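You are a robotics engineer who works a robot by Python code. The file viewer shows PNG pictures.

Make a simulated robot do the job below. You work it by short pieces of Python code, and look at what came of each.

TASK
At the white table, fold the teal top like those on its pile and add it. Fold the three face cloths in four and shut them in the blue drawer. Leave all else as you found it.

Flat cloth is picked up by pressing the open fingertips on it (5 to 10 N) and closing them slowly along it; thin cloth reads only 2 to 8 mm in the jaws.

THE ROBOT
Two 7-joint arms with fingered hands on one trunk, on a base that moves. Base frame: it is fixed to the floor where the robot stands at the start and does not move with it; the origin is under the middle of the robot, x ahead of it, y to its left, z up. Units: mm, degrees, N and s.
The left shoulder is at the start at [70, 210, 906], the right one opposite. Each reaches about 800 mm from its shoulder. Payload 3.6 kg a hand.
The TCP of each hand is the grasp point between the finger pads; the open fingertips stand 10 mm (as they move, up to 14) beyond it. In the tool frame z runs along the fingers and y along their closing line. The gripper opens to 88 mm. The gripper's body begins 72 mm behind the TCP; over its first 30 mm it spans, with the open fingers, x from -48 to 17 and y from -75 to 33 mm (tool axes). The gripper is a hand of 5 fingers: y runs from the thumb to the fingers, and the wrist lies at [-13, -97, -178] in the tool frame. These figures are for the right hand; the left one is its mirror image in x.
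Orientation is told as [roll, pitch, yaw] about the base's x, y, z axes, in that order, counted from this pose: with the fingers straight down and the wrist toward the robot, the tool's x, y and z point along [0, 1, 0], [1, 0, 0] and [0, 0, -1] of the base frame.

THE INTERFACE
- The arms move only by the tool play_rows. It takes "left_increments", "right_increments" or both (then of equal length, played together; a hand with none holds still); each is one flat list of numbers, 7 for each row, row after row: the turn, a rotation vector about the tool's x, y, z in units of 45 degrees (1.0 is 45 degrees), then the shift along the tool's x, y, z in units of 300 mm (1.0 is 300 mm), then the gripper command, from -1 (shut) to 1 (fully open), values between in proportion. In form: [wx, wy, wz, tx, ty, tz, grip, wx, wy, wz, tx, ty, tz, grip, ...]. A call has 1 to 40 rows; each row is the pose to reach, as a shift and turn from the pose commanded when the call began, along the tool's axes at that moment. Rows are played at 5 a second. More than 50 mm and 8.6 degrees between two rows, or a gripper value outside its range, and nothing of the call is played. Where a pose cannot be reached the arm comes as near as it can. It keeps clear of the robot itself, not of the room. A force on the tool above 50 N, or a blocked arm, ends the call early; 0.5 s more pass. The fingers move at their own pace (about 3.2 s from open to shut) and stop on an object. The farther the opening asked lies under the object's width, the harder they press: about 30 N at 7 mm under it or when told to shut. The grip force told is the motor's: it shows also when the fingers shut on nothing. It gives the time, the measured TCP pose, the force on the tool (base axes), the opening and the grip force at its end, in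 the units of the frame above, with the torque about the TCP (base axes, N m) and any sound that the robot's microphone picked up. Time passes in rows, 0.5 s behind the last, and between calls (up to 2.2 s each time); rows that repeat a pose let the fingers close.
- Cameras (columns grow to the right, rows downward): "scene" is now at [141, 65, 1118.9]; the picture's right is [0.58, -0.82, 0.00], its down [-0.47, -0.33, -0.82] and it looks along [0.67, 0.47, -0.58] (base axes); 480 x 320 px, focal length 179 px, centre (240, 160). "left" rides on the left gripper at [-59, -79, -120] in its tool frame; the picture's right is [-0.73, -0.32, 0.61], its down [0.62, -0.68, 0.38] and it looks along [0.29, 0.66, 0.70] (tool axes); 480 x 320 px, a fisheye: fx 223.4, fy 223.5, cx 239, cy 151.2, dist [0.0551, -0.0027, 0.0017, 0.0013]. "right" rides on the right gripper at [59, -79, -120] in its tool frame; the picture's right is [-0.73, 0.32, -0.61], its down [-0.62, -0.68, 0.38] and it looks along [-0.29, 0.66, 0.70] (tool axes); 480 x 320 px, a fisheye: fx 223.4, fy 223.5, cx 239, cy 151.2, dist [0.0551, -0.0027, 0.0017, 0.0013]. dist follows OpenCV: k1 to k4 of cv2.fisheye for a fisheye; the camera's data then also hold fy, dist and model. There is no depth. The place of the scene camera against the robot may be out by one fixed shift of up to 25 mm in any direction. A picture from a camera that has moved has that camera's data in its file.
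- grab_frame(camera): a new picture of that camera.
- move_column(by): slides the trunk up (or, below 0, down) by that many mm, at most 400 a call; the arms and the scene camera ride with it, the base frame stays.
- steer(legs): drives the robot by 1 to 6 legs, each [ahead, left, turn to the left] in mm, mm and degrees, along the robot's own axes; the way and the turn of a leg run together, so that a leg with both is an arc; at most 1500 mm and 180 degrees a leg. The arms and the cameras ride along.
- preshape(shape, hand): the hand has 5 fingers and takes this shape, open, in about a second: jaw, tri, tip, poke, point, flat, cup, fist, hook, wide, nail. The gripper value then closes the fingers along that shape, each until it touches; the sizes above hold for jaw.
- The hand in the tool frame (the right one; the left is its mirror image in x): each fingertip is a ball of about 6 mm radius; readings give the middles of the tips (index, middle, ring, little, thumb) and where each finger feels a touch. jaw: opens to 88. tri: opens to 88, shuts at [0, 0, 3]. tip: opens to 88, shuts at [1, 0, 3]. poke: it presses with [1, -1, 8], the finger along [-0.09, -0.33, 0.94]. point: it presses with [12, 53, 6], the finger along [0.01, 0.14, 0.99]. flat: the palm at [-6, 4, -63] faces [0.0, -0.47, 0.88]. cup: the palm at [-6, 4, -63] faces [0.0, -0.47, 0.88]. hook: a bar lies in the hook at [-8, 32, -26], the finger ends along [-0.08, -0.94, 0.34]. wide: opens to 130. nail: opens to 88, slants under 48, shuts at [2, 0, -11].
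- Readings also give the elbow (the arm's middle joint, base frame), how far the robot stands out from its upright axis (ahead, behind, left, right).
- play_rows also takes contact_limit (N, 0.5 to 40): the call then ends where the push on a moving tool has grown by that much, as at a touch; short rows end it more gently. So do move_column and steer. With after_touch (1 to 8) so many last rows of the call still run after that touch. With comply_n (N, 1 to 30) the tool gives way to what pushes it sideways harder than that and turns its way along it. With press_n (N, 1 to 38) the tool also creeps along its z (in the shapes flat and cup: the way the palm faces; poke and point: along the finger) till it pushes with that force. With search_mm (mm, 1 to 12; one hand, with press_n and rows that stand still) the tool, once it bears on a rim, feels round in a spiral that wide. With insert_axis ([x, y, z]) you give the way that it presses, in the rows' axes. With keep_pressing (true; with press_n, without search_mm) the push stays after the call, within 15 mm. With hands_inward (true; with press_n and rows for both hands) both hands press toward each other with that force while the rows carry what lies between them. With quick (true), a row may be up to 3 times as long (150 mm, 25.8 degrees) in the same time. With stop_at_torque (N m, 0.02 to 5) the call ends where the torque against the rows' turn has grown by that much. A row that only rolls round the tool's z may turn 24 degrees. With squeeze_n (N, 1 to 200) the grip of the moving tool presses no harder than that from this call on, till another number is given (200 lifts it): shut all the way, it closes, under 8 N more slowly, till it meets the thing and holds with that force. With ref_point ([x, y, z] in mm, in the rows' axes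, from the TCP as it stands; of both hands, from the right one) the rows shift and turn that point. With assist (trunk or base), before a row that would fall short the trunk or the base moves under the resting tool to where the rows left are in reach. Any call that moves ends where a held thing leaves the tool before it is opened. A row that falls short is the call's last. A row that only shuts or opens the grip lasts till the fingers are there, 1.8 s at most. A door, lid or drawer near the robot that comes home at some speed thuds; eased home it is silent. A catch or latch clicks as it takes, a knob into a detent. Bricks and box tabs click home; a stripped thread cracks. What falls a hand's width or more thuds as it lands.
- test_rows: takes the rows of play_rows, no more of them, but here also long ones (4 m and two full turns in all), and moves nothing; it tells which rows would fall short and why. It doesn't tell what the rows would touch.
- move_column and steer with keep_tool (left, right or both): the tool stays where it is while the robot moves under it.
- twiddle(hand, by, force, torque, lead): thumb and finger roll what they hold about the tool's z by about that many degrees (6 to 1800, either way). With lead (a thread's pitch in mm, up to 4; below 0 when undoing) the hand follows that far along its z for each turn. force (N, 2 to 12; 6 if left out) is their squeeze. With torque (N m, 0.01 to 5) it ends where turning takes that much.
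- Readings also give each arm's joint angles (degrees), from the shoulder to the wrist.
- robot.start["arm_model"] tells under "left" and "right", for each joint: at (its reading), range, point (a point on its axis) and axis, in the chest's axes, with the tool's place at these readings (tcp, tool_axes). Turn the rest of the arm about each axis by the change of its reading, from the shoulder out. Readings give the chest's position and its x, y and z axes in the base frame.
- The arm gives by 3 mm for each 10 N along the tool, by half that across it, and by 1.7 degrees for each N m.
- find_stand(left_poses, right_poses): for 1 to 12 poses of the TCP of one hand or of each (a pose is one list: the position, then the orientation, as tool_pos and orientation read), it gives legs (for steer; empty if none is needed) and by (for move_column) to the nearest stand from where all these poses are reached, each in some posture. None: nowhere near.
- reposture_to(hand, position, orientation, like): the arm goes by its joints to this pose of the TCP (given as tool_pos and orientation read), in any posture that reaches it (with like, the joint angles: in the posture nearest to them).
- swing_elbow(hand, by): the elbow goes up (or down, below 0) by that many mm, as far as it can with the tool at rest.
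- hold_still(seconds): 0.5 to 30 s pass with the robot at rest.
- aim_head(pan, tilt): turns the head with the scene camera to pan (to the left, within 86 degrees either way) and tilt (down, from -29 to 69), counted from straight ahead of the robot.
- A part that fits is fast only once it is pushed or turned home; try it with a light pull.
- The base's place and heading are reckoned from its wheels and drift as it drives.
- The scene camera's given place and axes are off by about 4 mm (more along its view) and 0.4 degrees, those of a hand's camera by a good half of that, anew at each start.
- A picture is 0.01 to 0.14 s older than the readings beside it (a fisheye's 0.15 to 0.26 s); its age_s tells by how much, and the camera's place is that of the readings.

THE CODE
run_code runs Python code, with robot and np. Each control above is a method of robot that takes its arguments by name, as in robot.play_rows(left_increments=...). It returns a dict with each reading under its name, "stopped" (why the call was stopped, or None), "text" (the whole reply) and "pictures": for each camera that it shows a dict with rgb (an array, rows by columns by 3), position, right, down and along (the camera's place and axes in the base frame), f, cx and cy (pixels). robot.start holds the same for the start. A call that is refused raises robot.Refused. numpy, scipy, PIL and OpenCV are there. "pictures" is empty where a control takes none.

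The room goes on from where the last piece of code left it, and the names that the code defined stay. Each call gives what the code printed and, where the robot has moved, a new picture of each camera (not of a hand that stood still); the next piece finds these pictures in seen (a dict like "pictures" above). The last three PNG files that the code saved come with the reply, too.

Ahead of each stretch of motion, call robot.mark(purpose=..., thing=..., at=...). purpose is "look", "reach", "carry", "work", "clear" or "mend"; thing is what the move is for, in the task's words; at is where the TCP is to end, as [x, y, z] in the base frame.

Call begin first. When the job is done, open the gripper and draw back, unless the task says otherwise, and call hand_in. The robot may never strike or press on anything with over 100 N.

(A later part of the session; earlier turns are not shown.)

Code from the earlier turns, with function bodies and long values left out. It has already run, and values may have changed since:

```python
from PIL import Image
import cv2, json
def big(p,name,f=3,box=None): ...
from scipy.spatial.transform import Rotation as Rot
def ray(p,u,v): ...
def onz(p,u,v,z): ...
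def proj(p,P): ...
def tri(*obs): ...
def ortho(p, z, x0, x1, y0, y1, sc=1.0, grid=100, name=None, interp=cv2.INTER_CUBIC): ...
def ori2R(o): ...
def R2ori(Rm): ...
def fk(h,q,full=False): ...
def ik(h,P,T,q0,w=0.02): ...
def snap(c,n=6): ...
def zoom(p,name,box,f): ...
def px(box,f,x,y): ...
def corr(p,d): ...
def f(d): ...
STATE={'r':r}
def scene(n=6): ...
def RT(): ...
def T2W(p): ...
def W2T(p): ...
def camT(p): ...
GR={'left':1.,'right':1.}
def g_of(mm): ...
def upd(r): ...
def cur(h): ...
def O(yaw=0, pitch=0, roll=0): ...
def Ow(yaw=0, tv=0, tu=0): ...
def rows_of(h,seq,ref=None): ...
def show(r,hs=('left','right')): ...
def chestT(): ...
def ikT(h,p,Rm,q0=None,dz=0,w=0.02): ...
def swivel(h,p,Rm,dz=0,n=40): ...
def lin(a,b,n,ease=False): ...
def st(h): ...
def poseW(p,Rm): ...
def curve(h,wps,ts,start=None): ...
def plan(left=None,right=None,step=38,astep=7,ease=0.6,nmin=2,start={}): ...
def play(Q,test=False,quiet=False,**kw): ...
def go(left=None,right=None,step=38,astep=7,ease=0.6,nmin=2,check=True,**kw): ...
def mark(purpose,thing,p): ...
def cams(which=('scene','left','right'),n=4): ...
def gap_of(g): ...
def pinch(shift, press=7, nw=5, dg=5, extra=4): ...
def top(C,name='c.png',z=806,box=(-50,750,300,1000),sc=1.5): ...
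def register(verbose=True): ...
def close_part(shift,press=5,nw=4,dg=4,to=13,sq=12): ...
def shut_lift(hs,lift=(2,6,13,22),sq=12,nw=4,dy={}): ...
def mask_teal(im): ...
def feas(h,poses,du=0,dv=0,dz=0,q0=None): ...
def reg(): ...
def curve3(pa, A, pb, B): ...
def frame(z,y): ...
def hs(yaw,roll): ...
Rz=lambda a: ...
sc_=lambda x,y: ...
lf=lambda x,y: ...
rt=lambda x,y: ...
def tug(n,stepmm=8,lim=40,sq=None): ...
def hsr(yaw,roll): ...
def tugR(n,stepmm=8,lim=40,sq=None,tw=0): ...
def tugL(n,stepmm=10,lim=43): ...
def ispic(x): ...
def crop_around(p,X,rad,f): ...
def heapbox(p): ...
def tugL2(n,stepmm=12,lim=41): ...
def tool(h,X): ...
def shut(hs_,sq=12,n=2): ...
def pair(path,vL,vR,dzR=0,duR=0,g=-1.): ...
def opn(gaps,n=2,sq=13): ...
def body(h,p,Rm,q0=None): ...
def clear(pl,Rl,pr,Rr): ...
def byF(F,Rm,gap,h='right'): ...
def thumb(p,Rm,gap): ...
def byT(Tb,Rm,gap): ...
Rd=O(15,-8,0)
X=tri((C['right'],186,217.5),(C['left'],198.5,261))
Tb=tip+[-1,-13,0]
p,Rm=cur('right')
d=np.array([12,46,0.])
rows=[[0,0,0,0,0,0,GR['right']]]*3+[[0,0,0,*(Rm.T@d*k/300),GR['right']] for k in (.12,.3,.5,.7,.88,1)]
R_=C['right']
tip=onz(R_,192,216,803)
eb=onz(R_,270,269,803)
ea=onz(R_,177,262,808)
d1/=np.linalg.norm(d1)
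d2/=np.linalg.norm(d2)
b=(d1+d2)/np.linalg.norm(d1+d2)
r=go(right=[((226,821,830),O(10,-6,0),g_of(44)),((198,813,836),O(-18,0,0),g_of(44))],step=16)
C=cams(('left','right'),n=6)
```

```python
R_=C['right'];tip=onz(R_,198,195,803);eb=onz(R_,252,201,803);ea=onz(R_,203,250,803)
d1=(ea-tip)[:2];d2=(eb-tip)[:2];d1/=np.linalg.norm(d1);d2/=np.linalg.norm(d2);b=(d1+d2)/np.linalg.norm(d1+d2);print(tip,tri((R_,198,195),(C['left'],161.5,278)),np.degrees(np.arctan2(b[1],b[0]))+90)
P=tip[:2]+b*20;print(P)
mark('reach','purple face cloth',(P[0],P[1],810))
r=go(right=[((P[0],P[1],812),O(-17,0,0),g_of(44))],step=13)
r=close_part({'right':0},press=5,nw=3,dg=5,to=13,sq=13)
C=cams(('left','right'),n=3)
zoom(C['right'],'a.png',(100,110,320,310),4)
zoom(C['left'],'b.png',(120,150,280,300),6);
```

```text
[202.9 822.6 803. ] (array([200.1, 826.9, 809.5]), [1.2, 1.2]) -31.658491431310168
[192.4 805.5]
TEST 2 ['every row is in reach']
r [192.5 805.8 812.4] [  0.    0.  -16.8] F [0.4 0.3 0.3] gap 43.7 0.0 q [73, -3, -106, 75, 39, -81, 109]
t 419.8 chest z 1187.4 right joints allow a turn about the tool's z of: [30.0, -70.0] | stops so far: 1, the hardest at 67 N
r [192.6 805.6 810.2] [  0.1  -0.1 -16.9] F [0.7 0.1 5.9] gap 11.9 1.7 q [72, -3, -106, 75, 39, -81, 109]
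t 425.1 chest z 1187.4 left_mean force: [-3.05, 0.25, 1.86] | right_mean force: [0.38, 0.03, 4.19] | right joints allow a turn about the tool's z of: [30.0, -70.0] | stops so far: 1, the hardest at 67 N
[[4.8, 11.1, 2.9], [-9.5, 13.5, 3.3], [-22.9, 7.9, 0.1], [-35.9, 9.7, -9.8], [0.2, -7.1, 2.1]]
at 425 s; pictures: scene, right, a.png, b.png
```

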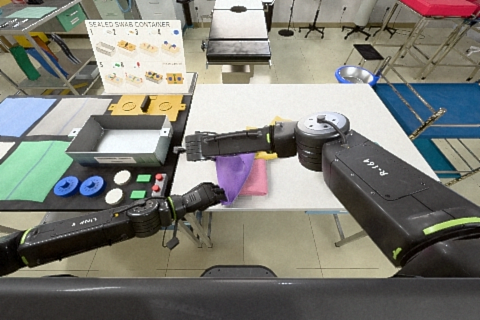

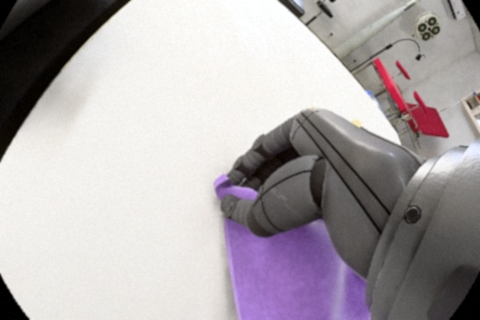

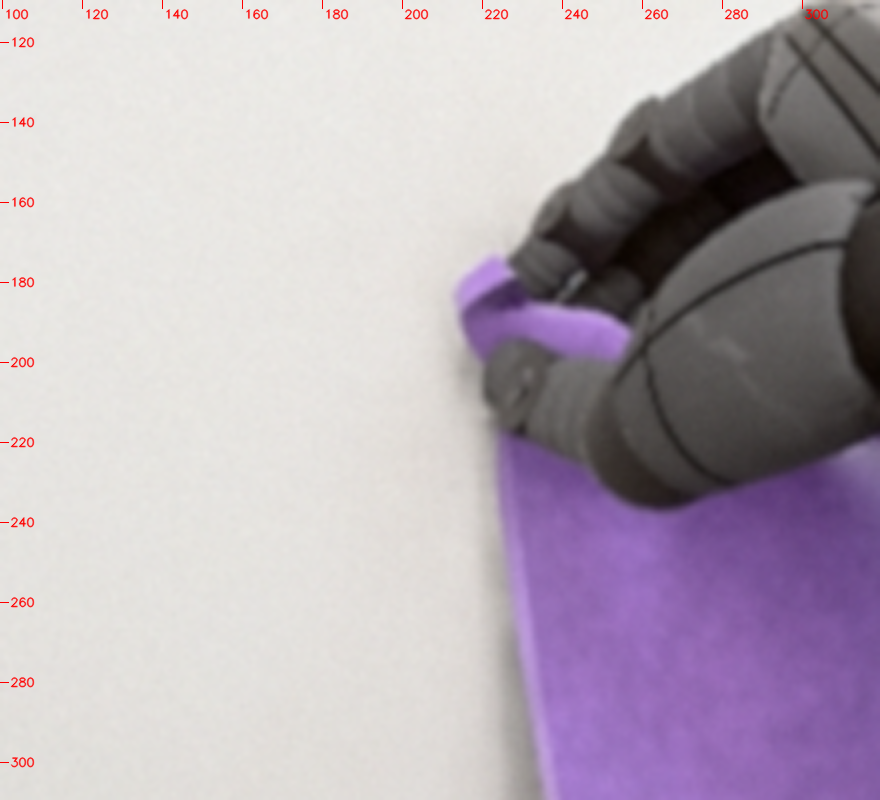

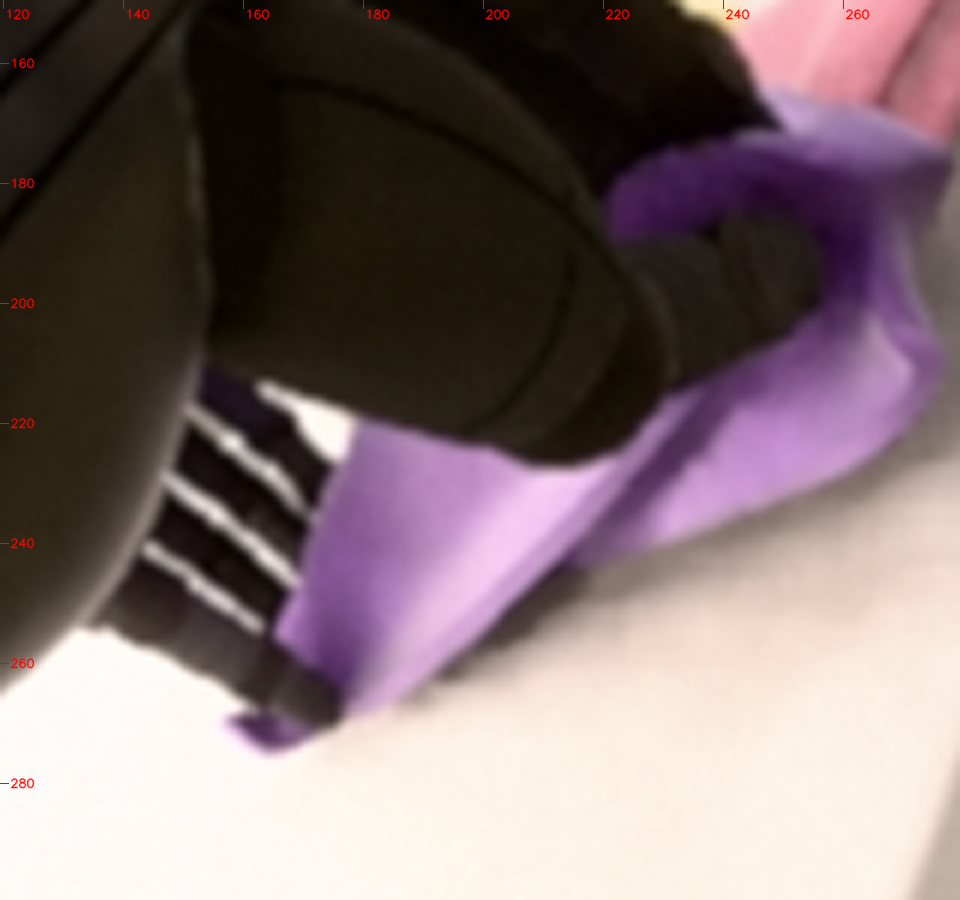

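```python
r=shut_lift(['right'],lift=(2,7,15,26),sq=13,nw=3)
C=cams(('left','right'),n=3)
zoom(C['right'],'a.png',(100,110,320,310),4)
zoom(C['left'],'b.png',(120,150,280,300),6);
```

```text
r [192.  805.2 832.8] [  0.1  -0.1 -16.8] F [ 0.4 -0.1 -1.2] gap 9.9 12.9 q [78, -3, -109, 78, 45, -81, 111]
t 427.3 chest z 1186.4 right joints allow a turn about the tool's z of: [30.0, -70.0] | stops so far: 1, the hardest at 67 N
[[5.4, 11.2, 2.4], [-9.2, 11.6, 3.4], [-22.5, 6.8, 0.2], [-35.1, 8.6, -9.5], [0.2, -5.7, 1.9]]
at 427 s; pictures: scene, right, a.png, b.png
```

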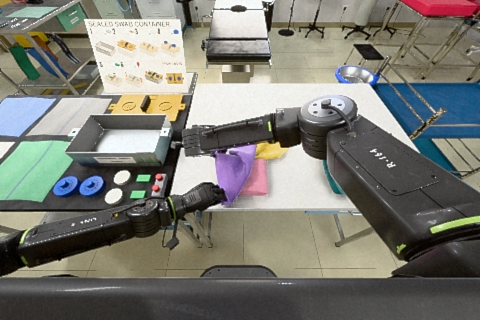

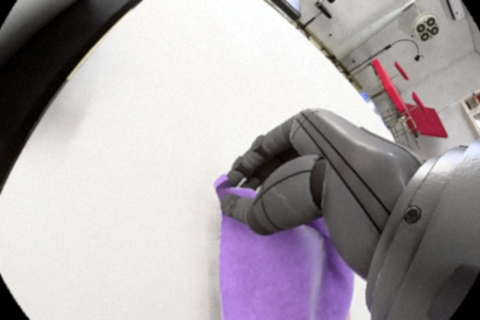

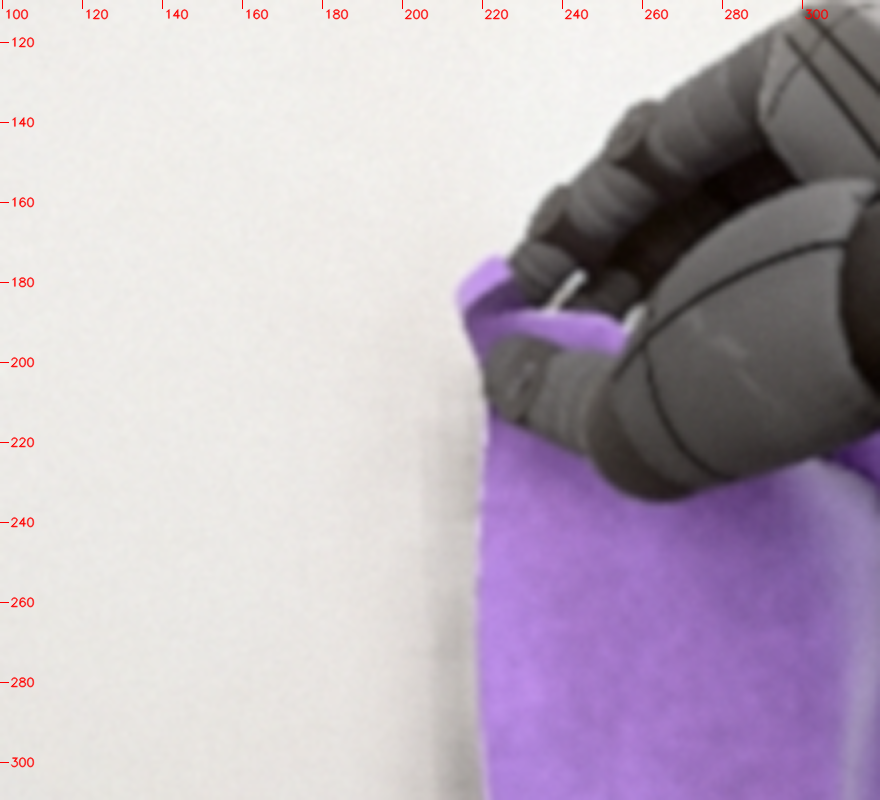

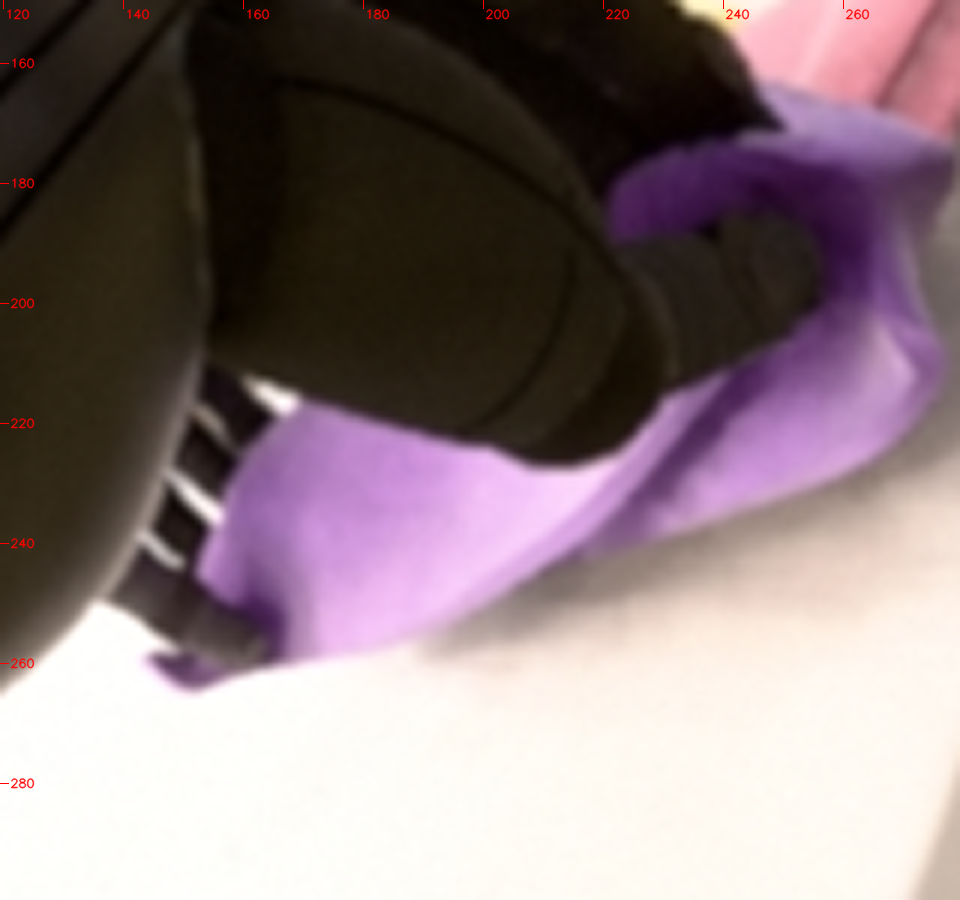

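```python
Lw=[((22,785,875),O(-60,-25,2),-1),((65,800,950),O(-44,-10,-8),-1),((135,770,1015),O(-22,-3,-22),-1),((180,742,1048),O(-6,0,-34),-1)]
Rw=[((203,765,915),O(-5,0,4),-1),((203,668,985),O(6,0,14),-1),((197,575,1025),O(8,0,26),-1),((190,528,1045),O(4,0,34),-1)]
for a,b in zip(Lw,Rw): print(round(np.linalg.norm(np.array(a[0])-b[0])),clear(a[0],a[1],b[0],b[1])[:4])
mark('work','purple face cloth',(190,528,1045))
r=go(left=Lw,right=Rw,step=26)
C=cams(n=6)
zoom(C['scene'],'s.png',(170,50,370,220),5)
a=np.hstack([C['left']['rgb'],C['right']['rgb']]);Image.fromarray(cv2.resize(a,None,fx=1.8,fy=1.8,interpolation=cv2.INTER_CUBIC)).save('h.png')
```

```text
186 (78, (7, 11), 0, 0)
194 (109, (3, 11), 0, 0)
205 (167, (0, 0), 0, 0)
214 (186, (0, 0), 0, 0)
TEST 16 ['every row is in reach']
l [ 179.5  738.7 1048.4] [-33.9   0.4  -6.1] F [-3.3 -5.9  1.6] gap 5.2 12.8 q [85, 46, -84, 118, 61, -53, 87]
r [ 189.9  527.9 1046.2] [34.  -0.2  4.1] F [ 0.9  4.8 -1.3] gap 9.5 12.9 q [102, 70, -103, 116, 87, -38, 55]
t 431.1 chest z 1186.6 left joints allow a turn about the tool's z of: [30.0, -120.0] | right joints allow a turn about the tool's z of: [120.0, -100.0] | stops so far: 1, the hardest at 67 N
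at 433 s; pictures: scene, right, left, s.png, h.png
```

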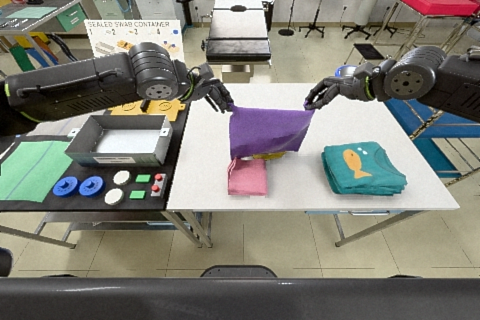

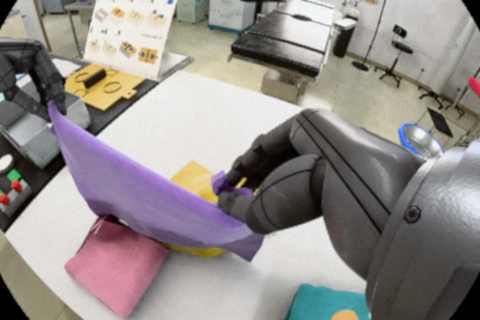

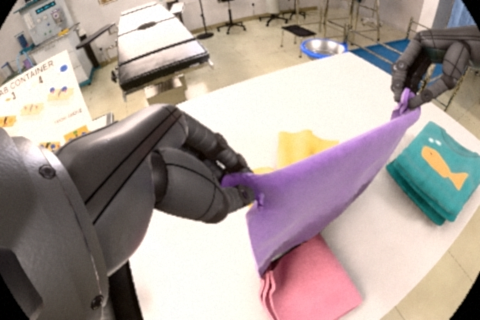

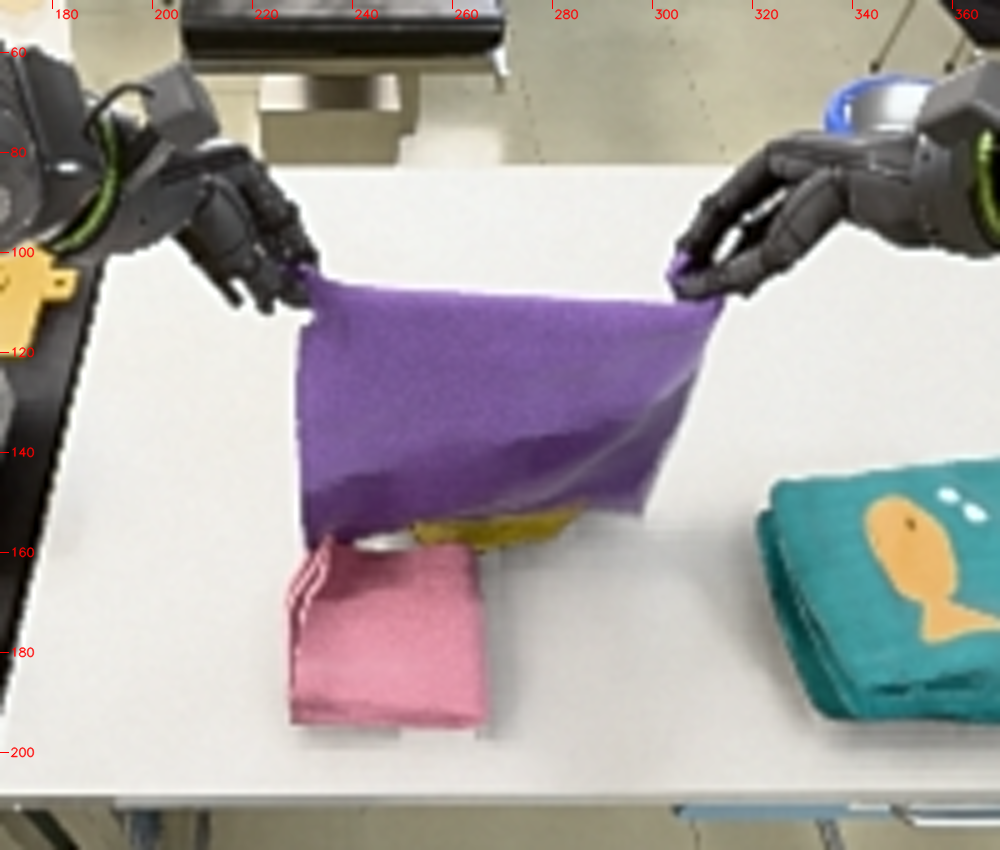

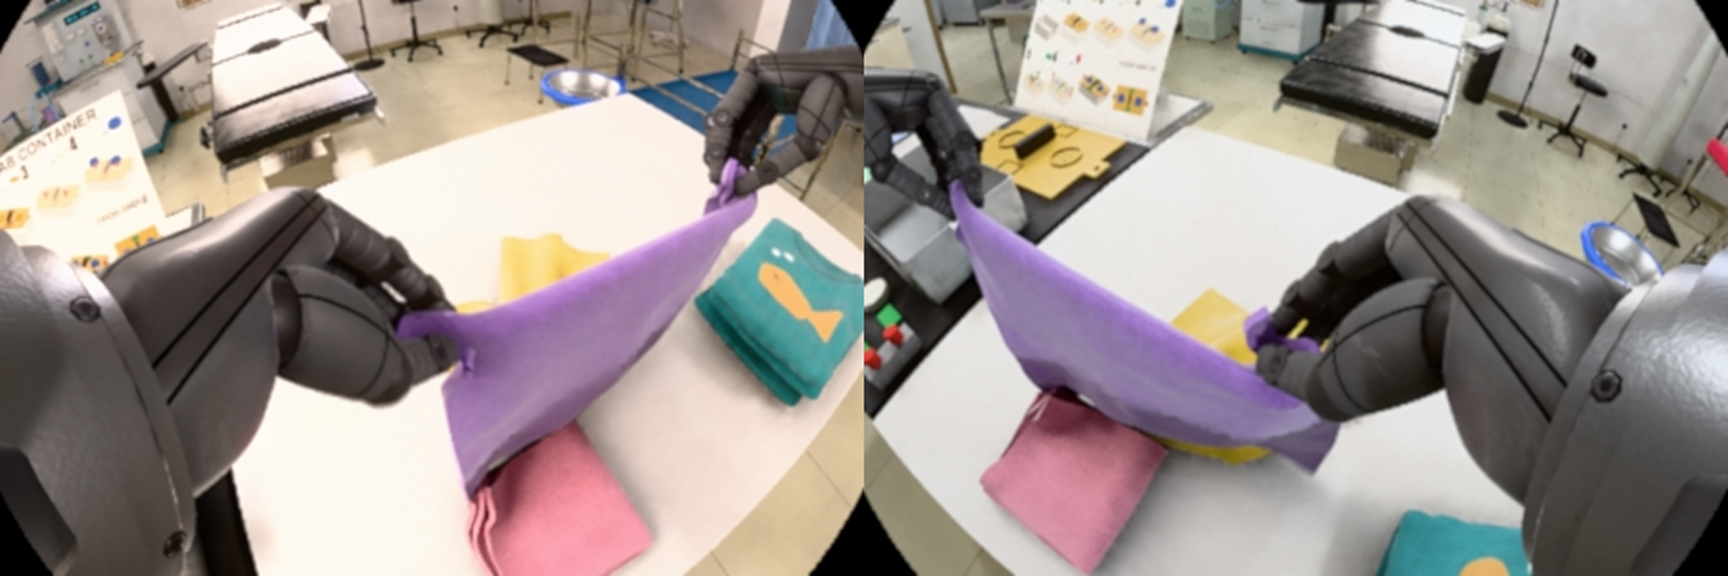

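```python
C=cams(n=8)
zoom(C['right'],'a.png',(40,150,290,320),4)
zoom(C['left'],'b.png',(215,160,385,320),5)
zoom(C['scene'],'s.png',(215,90,325,200),8)
S,L,R_=C['scene'],C['left'],C['right']
print('B',tri((S,298,152.5),(R_,250.5,262)))
print('L1',tri((S,231,159.5),(L,261,277)))
print('pink nl',tri((S,227.5,194),(R_,65,266)),'nr',tri((S,267,194),(R_,126,318)),'fr',tri((S,264,158.5),(R_,169,249),(L,320,235)))
```

```text
B (array([218.7, 486.3, 812.8]), [2.4, 2.4])
L1 (array([155.8, 740. , 851.3]), [1.1, 1.1])
pink nl (array([ 50.4, 753.1, 811.4]), [6.6, 6.6]) nr (array([ 48.5, 618.6, 806.5]), [1.5, 1.5]) fr (array([178.4, 617.8, 819.6]), [4.2, 3.1, 5.1])
at 433 s; pictures: a.png, b.png, s.png
```

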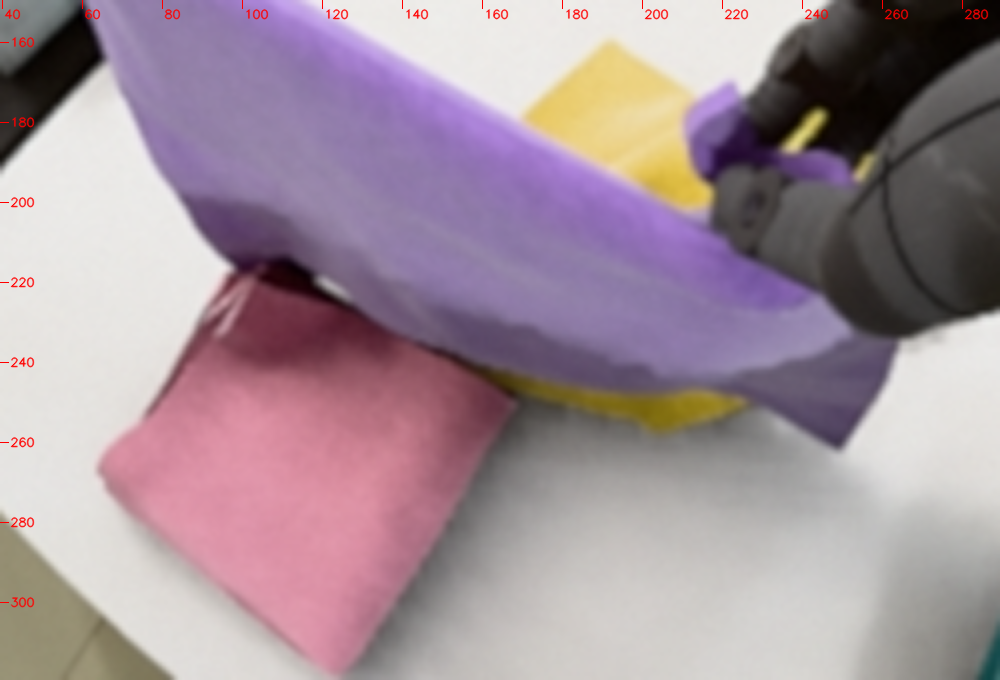

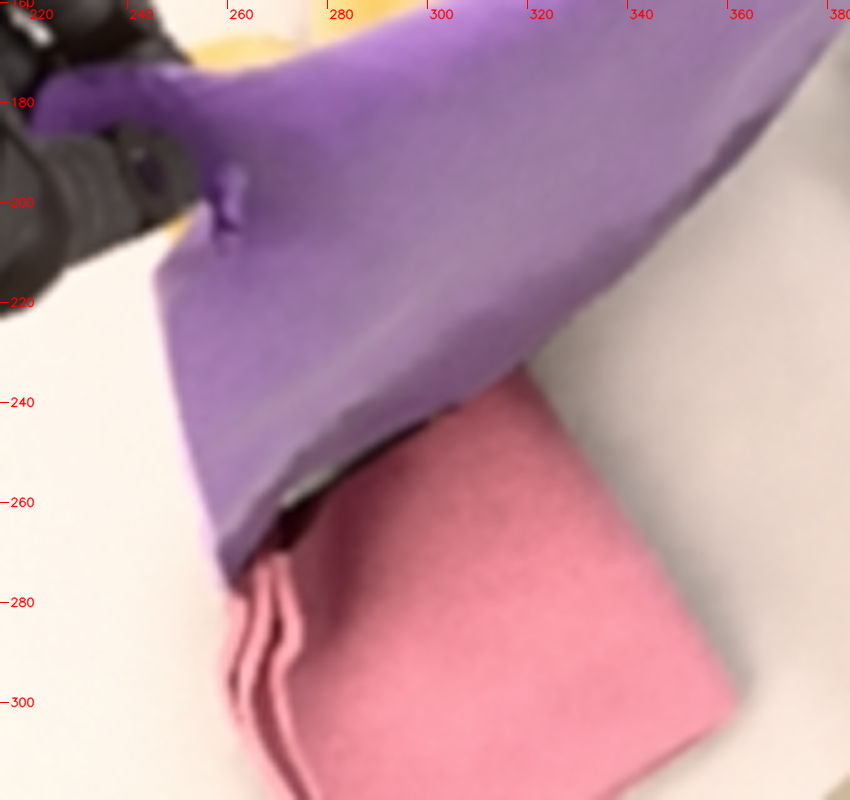

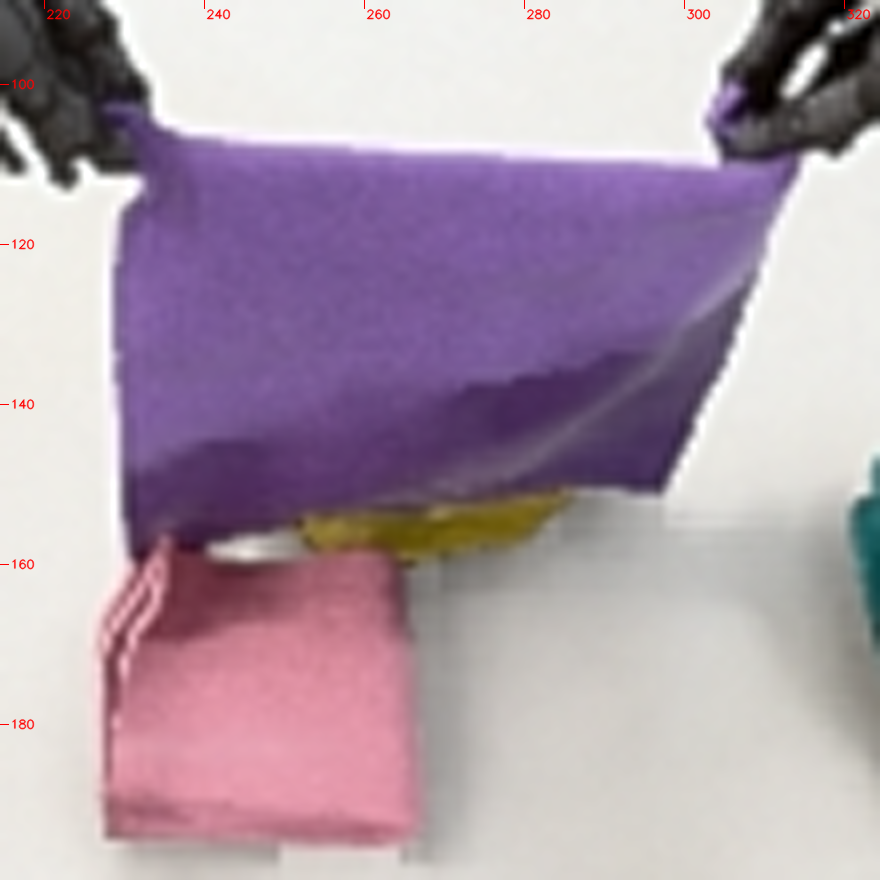

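```python
Lw=[((148,741,1040),O(-6,0,-35),-1),((110,742,1008),O(-6,2,-36),-1),((68,742,964),O(-6,6,-36),-1),((36,742,928),O(-6,10,-36),-1)]
Rw=[((148,536,1048),O(4,0,35),-1),((112,538,1004),O(4,2,36),-1),((70,539,954),O(4,6,36),-1),((36,540,914),O(4,10,36),-1)]
r=go(left=Lw,right=Rw,step=20)
C=cams(n=6)
zoom(C['scene'],'s.png',(190,100,350,230),6)
a=np.hstack([C['left']['rgb'],C['right']['rgb']]);Image.fromarray(cv2.resize(a,None,fx=1.8,fy=1.8,interpolation=cv2.INTER_CUBIC)).save('h.png')
```

```text
TEST 12 ['every row is in reach']
l [ 37.2 744.7 925.8] [-35.7   9.7  -5.8] F [-1.8 -4.1  1.8] gap 0.9 12.8 q [66, 53, -91, 139, 35, -56, 106]
r [ 35.4 540.5 913.6] [36.3 10.2  3.6] F [ 1.5  1.1 -1.2] gap 9.4 13.3 q [83, 84, -112, 138, 55, -30, 78]
t 437.1 chest z 1186.7 left joints allow a turn about the tool's z of: [360.0, -150.0] | right joints allow a turn about the tool's z of: [160.0, -10.0] | stops so far: 1, the hardest at 67 N
at 437 s; pictures: scene, right, left, s.png, h.png
```

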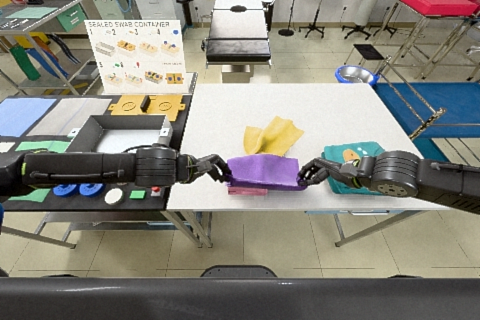

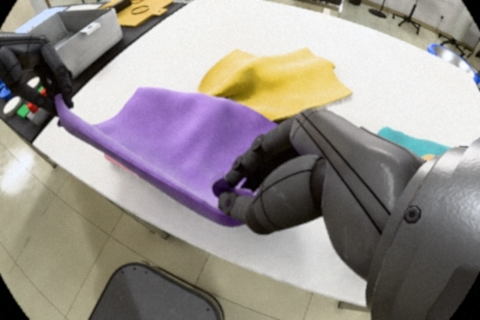

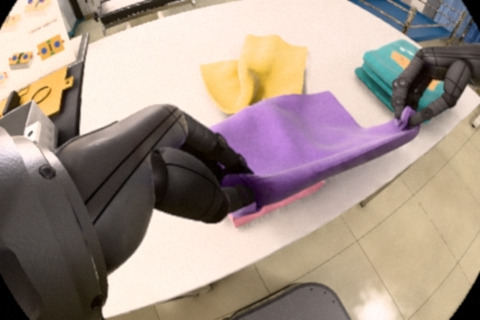

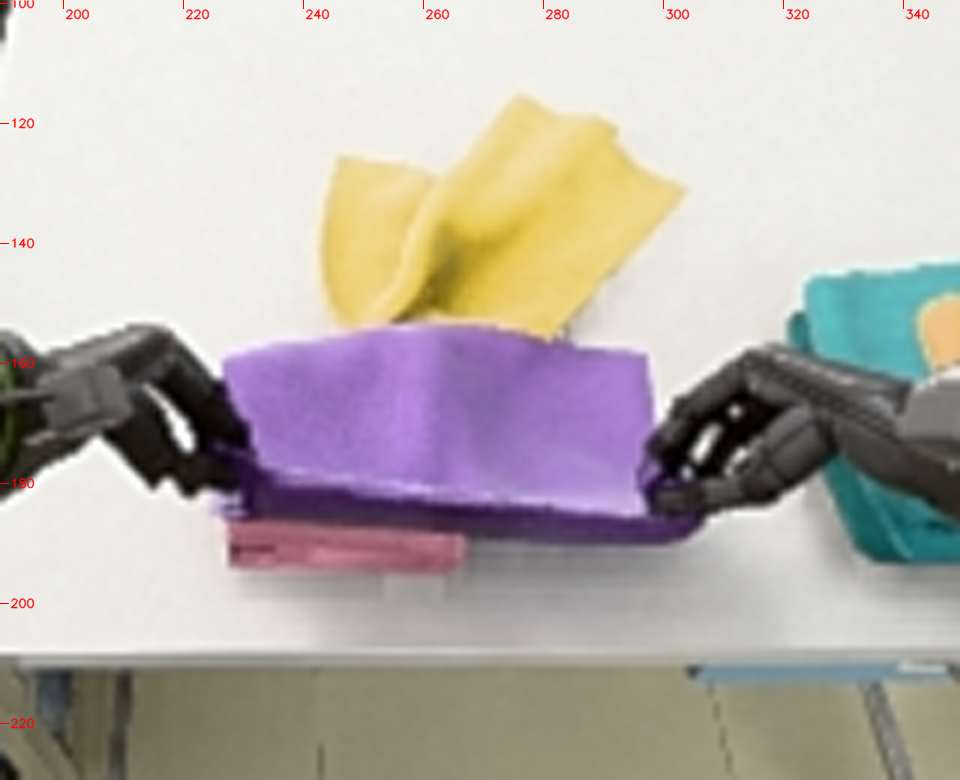

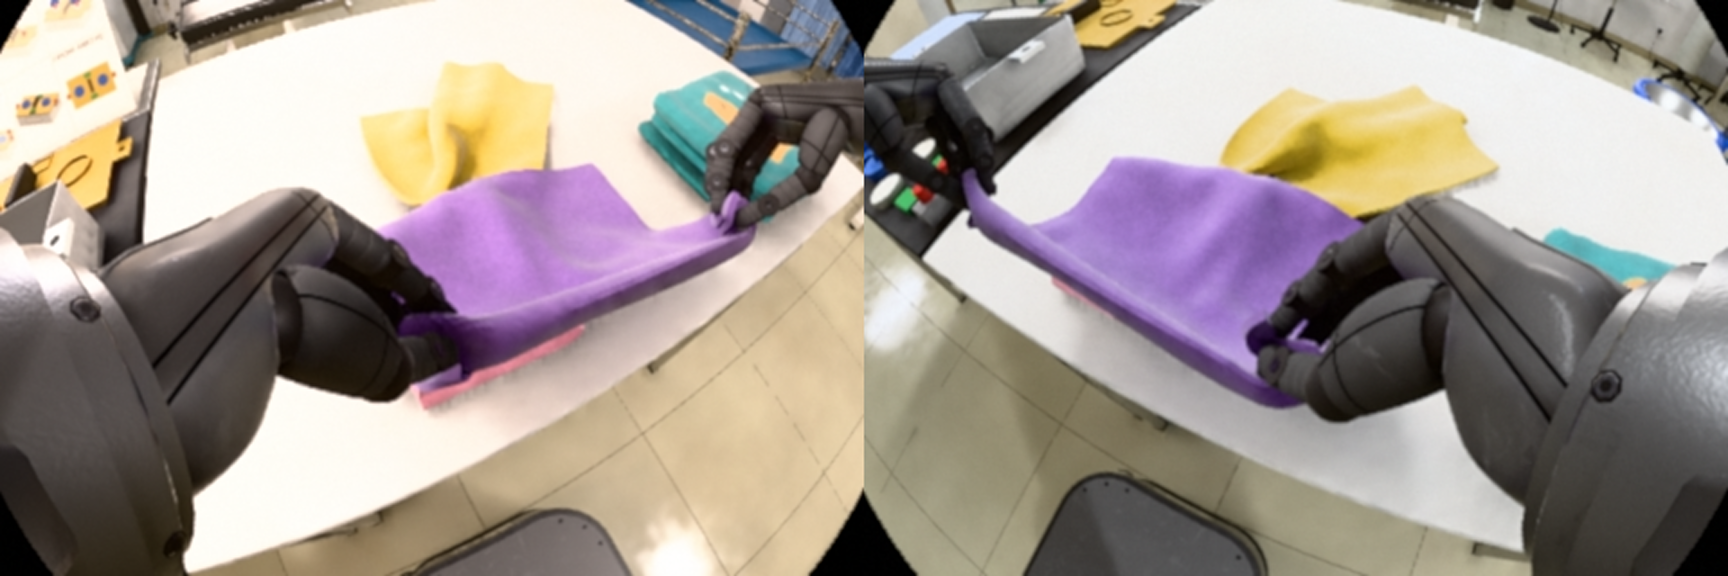

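```python
S,L,R_=C['scene'],C['left'],C['right']
zoom(L,'b.png',(200,80,440,260),4);zoom(R_,'a.png',(30,70,290,240),4)
print('B',tri((S,297,158.5),(L,329,91.5)))
print('L1',tri((S,226.7,159),(R_,138,88)))
print('mid',tri((S,261,153.5),(R_,208,94),(L,277,96)))
print(STATE['r']['left_fingertips'],STATE['r'].get('left_touch'))
top(C,'c.png',z=820,box=(-50,480,400,850),sc=2)
```

```text
B (array([196.6, 488.4, 799.7]), [0.9, 0.9])
L1 (array([159.6, 754.6, 845.8]), [1.9, 1.9])
mid (array([168.9, 633.3, 863.1]), [4.0, 2.3, 2.0])
[[-5.8, 11.8, 3.6], [8.3, 4.5, 1.6], [22.9, 1.8, -0.3], [35.9, 4.1, -10.5], [-0.3, -0.5, 0.7]] None
at 437 s; pictures: b.png, a.png, c.png
```

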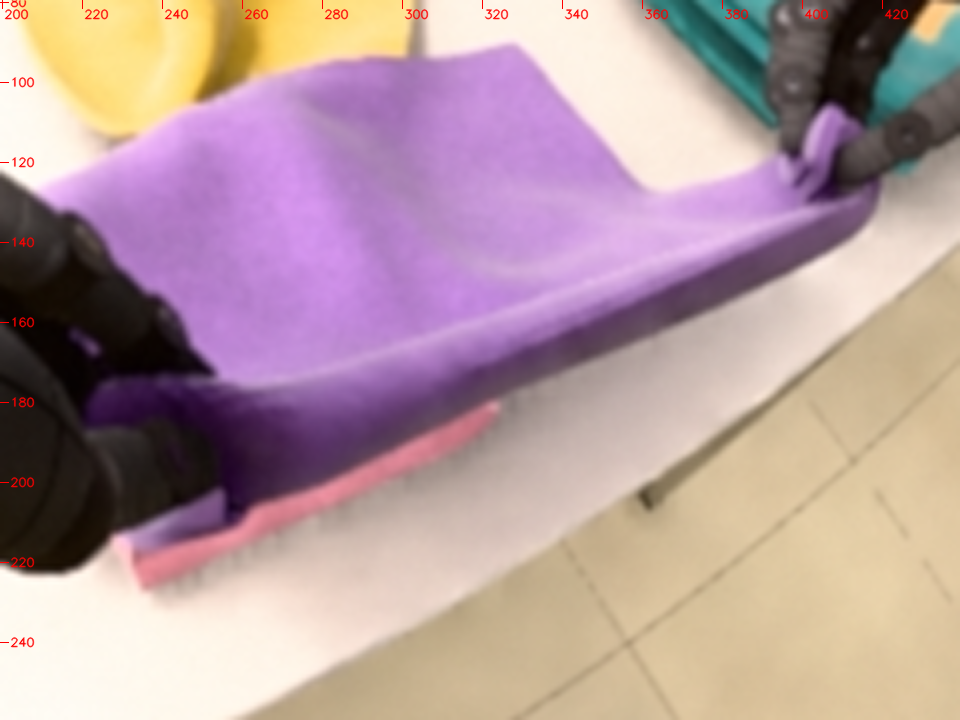

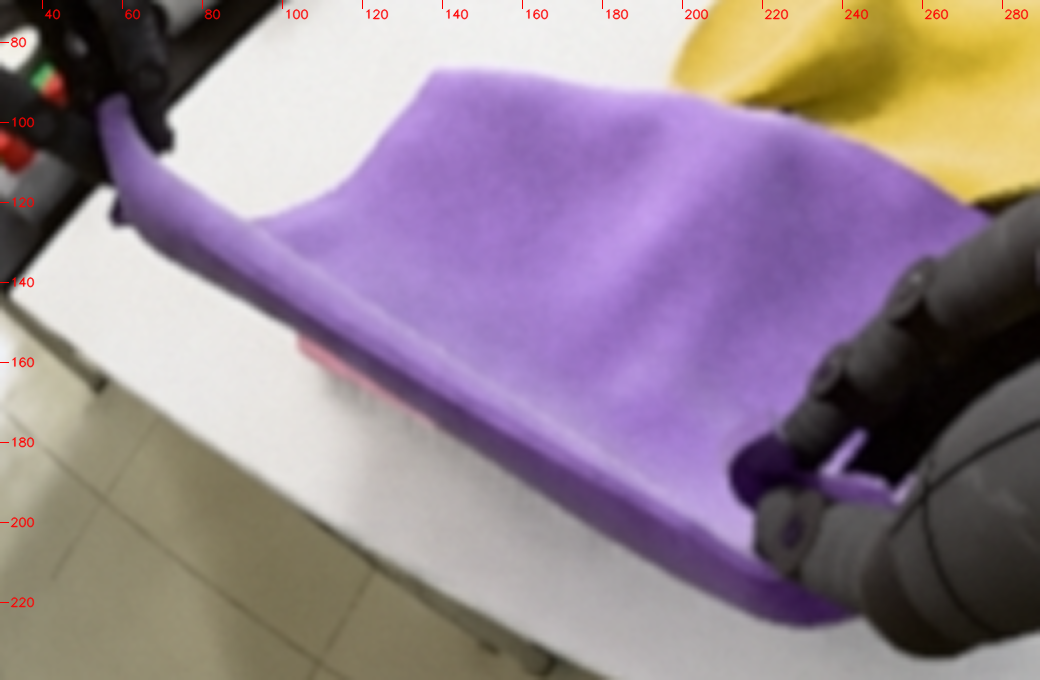

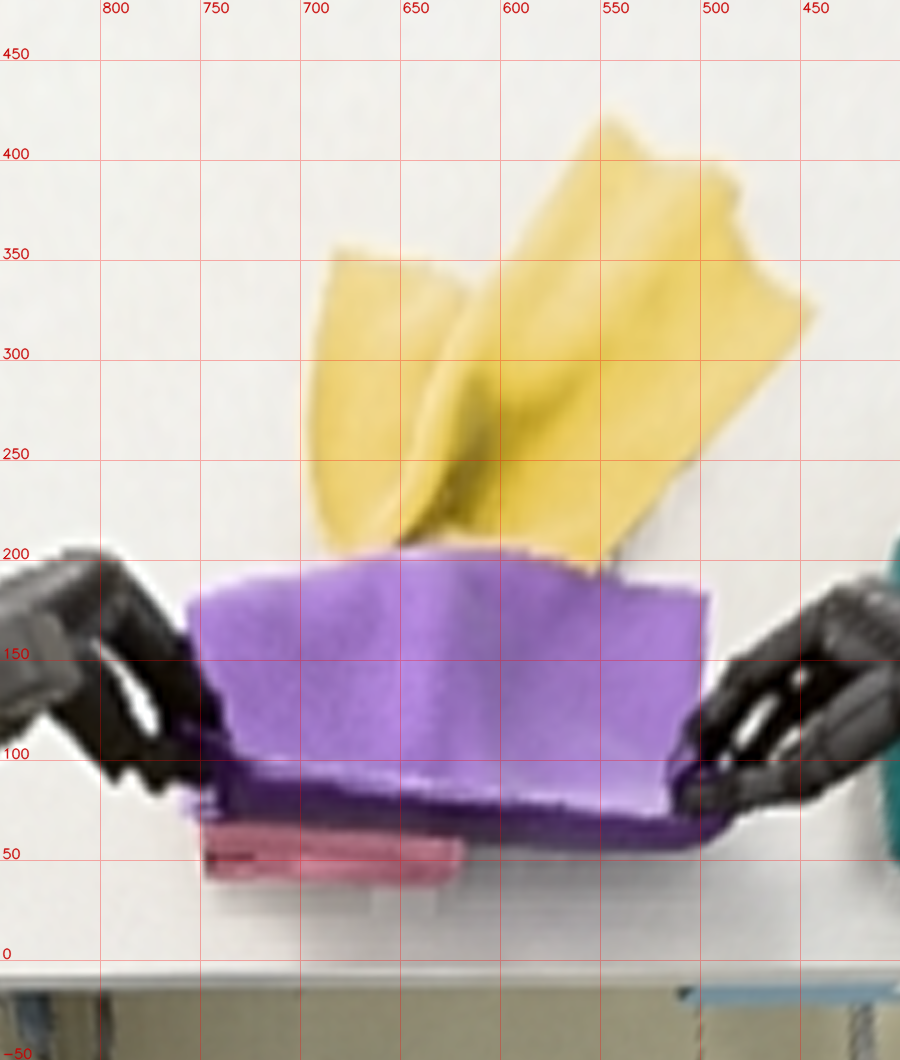

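```python
Rs=cur('right')[1]
def unit(v): v=np.array(v,float);return v/np.linalg.norm(v)
def fr(z,y):
    z=unit(z);y=np.array(y,float);y=unit(y-z*(y@z));return np.c_[np.cross(y,z),y,z]
Re=fr((-0.1,0.72,-0.68),(0.45,-0.58,-0.68));print(R2ori(Re))
def mix(A,B,t): return A@Rot.from_rotvec(Rot.from_matrix(A.T@B).as_rotvec()*t).as_matrix()
Lw=[((58,742,930),O(-6,10,-34),-1),((98,742,912),O(-6,10,-28),-1),((136,741,878),O(-6,12,-20),-1)]
Rw=[((66,537,918),mix(Rs,Re,.2),-1),((122,528,895),mix(Rs,Re,.6),-1),((174,517,842),Re,-1)]
for a,b in zip(Lw,Rw): print(round(np.linalg.norm(np.array(a[0])-b[0])),clear(a[0],a[1],b[0],b[1])[:6])
print(play(plan(Lw,Rw,step=20),test=True))
```

```text
[ 21.4  42.8 -52.2]
206 (181, (0, 0), 0, 0, [69, 51, -91, 135, 41, -55, 103], [85, 79, -109, 133, 60, -37, 88])
216 (185, (0, 2), 0, 0, [72, 46, -92, 126, 45, -56, 96], [85, 68, -108, 120, 70, -45, 103])
230 (191, (0, 2), 0, 0, [73, 38, -94, 113, 50, -59, 87], [81, 56, -107, 100, 81, -49, 112])
TEST 10 ['every row is in reach']
True
at 437 s; pictures: scene
```

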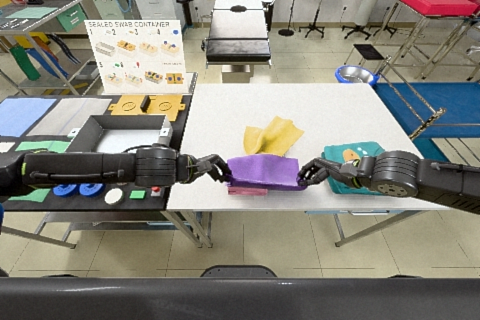

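```python
Lw=[((58,742,930),O(-6,10,-34),-1),((98,741,912),O(-6,10,-28),-1),((136,740,880),O(-6,12,-20),-1)]
Rw=[((66,540,918),mix(Rs,Re,.2),-1),((120,537,895),mix(Rs,Re,.6),-1),((168,534,848),Re,-1)]
mark('work','purple face cloth',(168,534,848))
r=go(left=Lw,right=Rw,step=20)
C=cams(n=6)
top(C,'c.png',z=830,box=(-20,300,430,830),sc=2.4)
a=np.hstack([C['left']['rgb'],C['right']['rgb']]);Image.fromarray(cv2.resize(a,None,fx=1.9,fy=1.9,interpolation=cv2.INTER_CUBIC)).save('h.png')
```

```text
TEST 10 ['every row is in reach']
l [136.1 740.7 880.8] [-20.2  12.   -5.9] F [-1.2 -2.1  1.3] gap 0.7 13.0 q [74, 38, -95, 114, 50, -59, 88]
r [168.5 534.5 848.1] [ 21.   42.6 -52.4] F [ 0.7  0.8 -1.4] gap 6.5 13.2 q [85, 55, -112, 103, 80, -48, 117]
t 439.6 chest z 1186.5 left joints allow a turn about the tool's z of: [40.0, -120.0] | right joints allow a turn about the tool's z of: [80.0, -150.0] | stops so far: 1, the hardest at 67 N
at 440 s; pictures: scene, right, left, c.png, h.png
```

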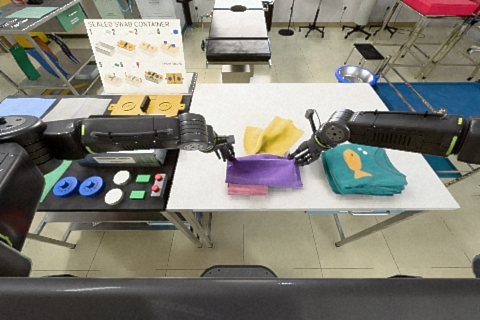

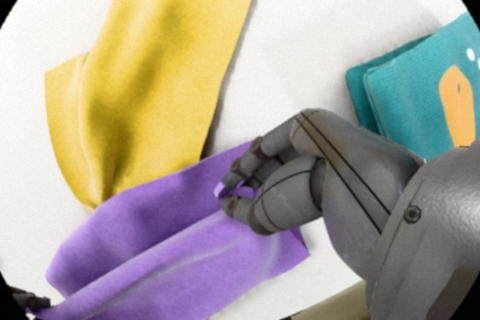

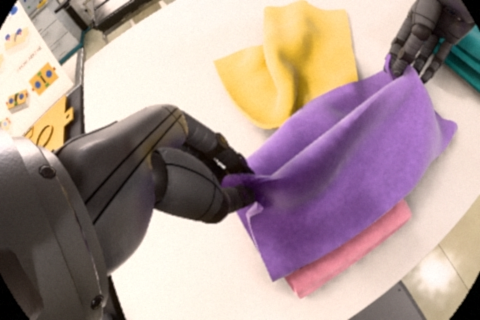

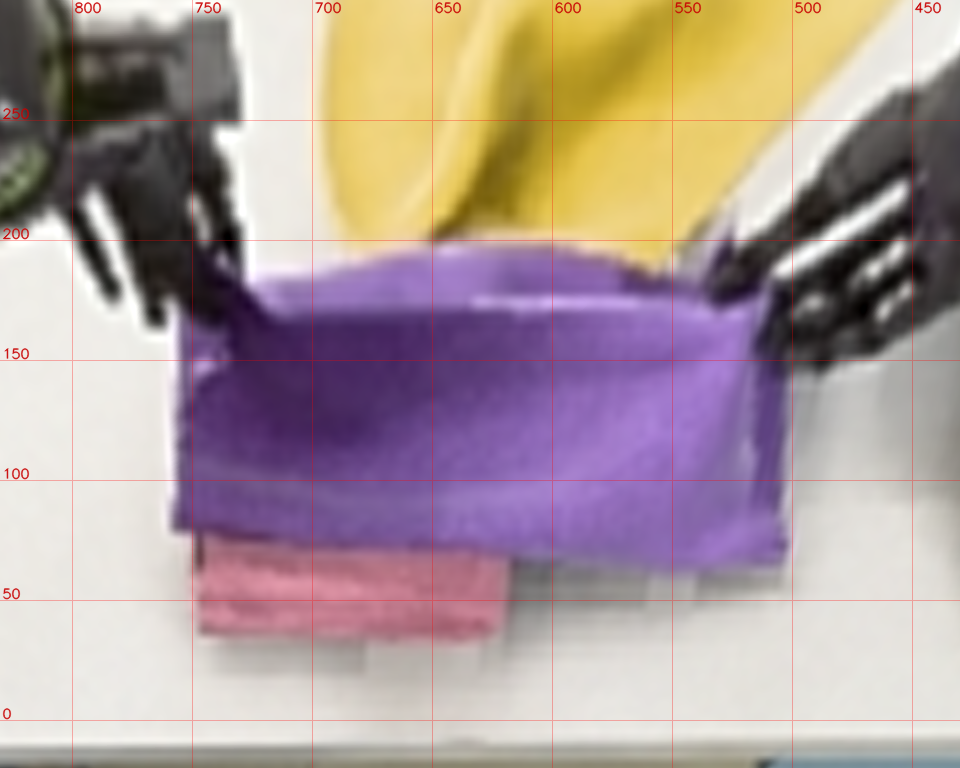

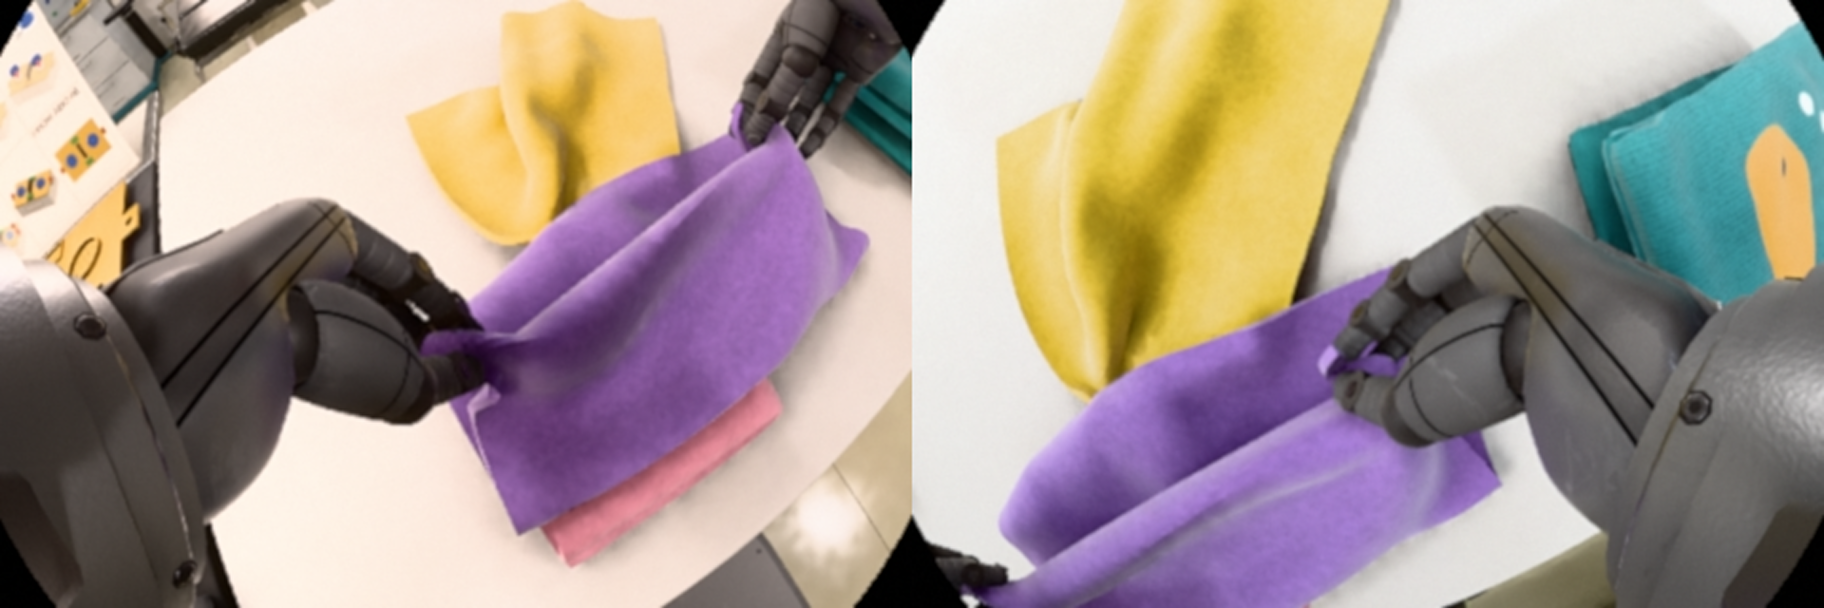

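```python
mark('clear','purple face cloth',(215,490,890))
r=go(left=[((139,742,874),O(-6,14,-20),-1)],right=[((171,533,842),Re,-1)],step=8,check=False,quiet=True)
r=opn({'left':26,'right':26},n=1)
C=cams(n=4)
a=np.hstack([C['left']['rgb'],C['right']['rgb']]);Image.fromarray(cv2.resize(a,None,fx=1.9,fy=1.9,interpolation=cv2.INTER_CUBIC)).save('h.png')
zoom(C['left'],'b.png',(190,130,320,270),6);
```

```text
left 27.9 [[-5.0, 20.3, 3.2], [8.5, 19.2, 2.7], [22.7, 18.6, 0.8], [35.7, 21.2, -10.1], [-0.1, -20.1, 2.1]]
right 27.4 [[5.3, 19.4, 3.2], [-8.8, 19.9, 2.9], [-22.5, 19.1, -0.7], [-36.0, 20.6, -9.6], [0.0, -20.3, 2.2]]
at 442 s; pictures: scene, right, left, h.png, b.png
```

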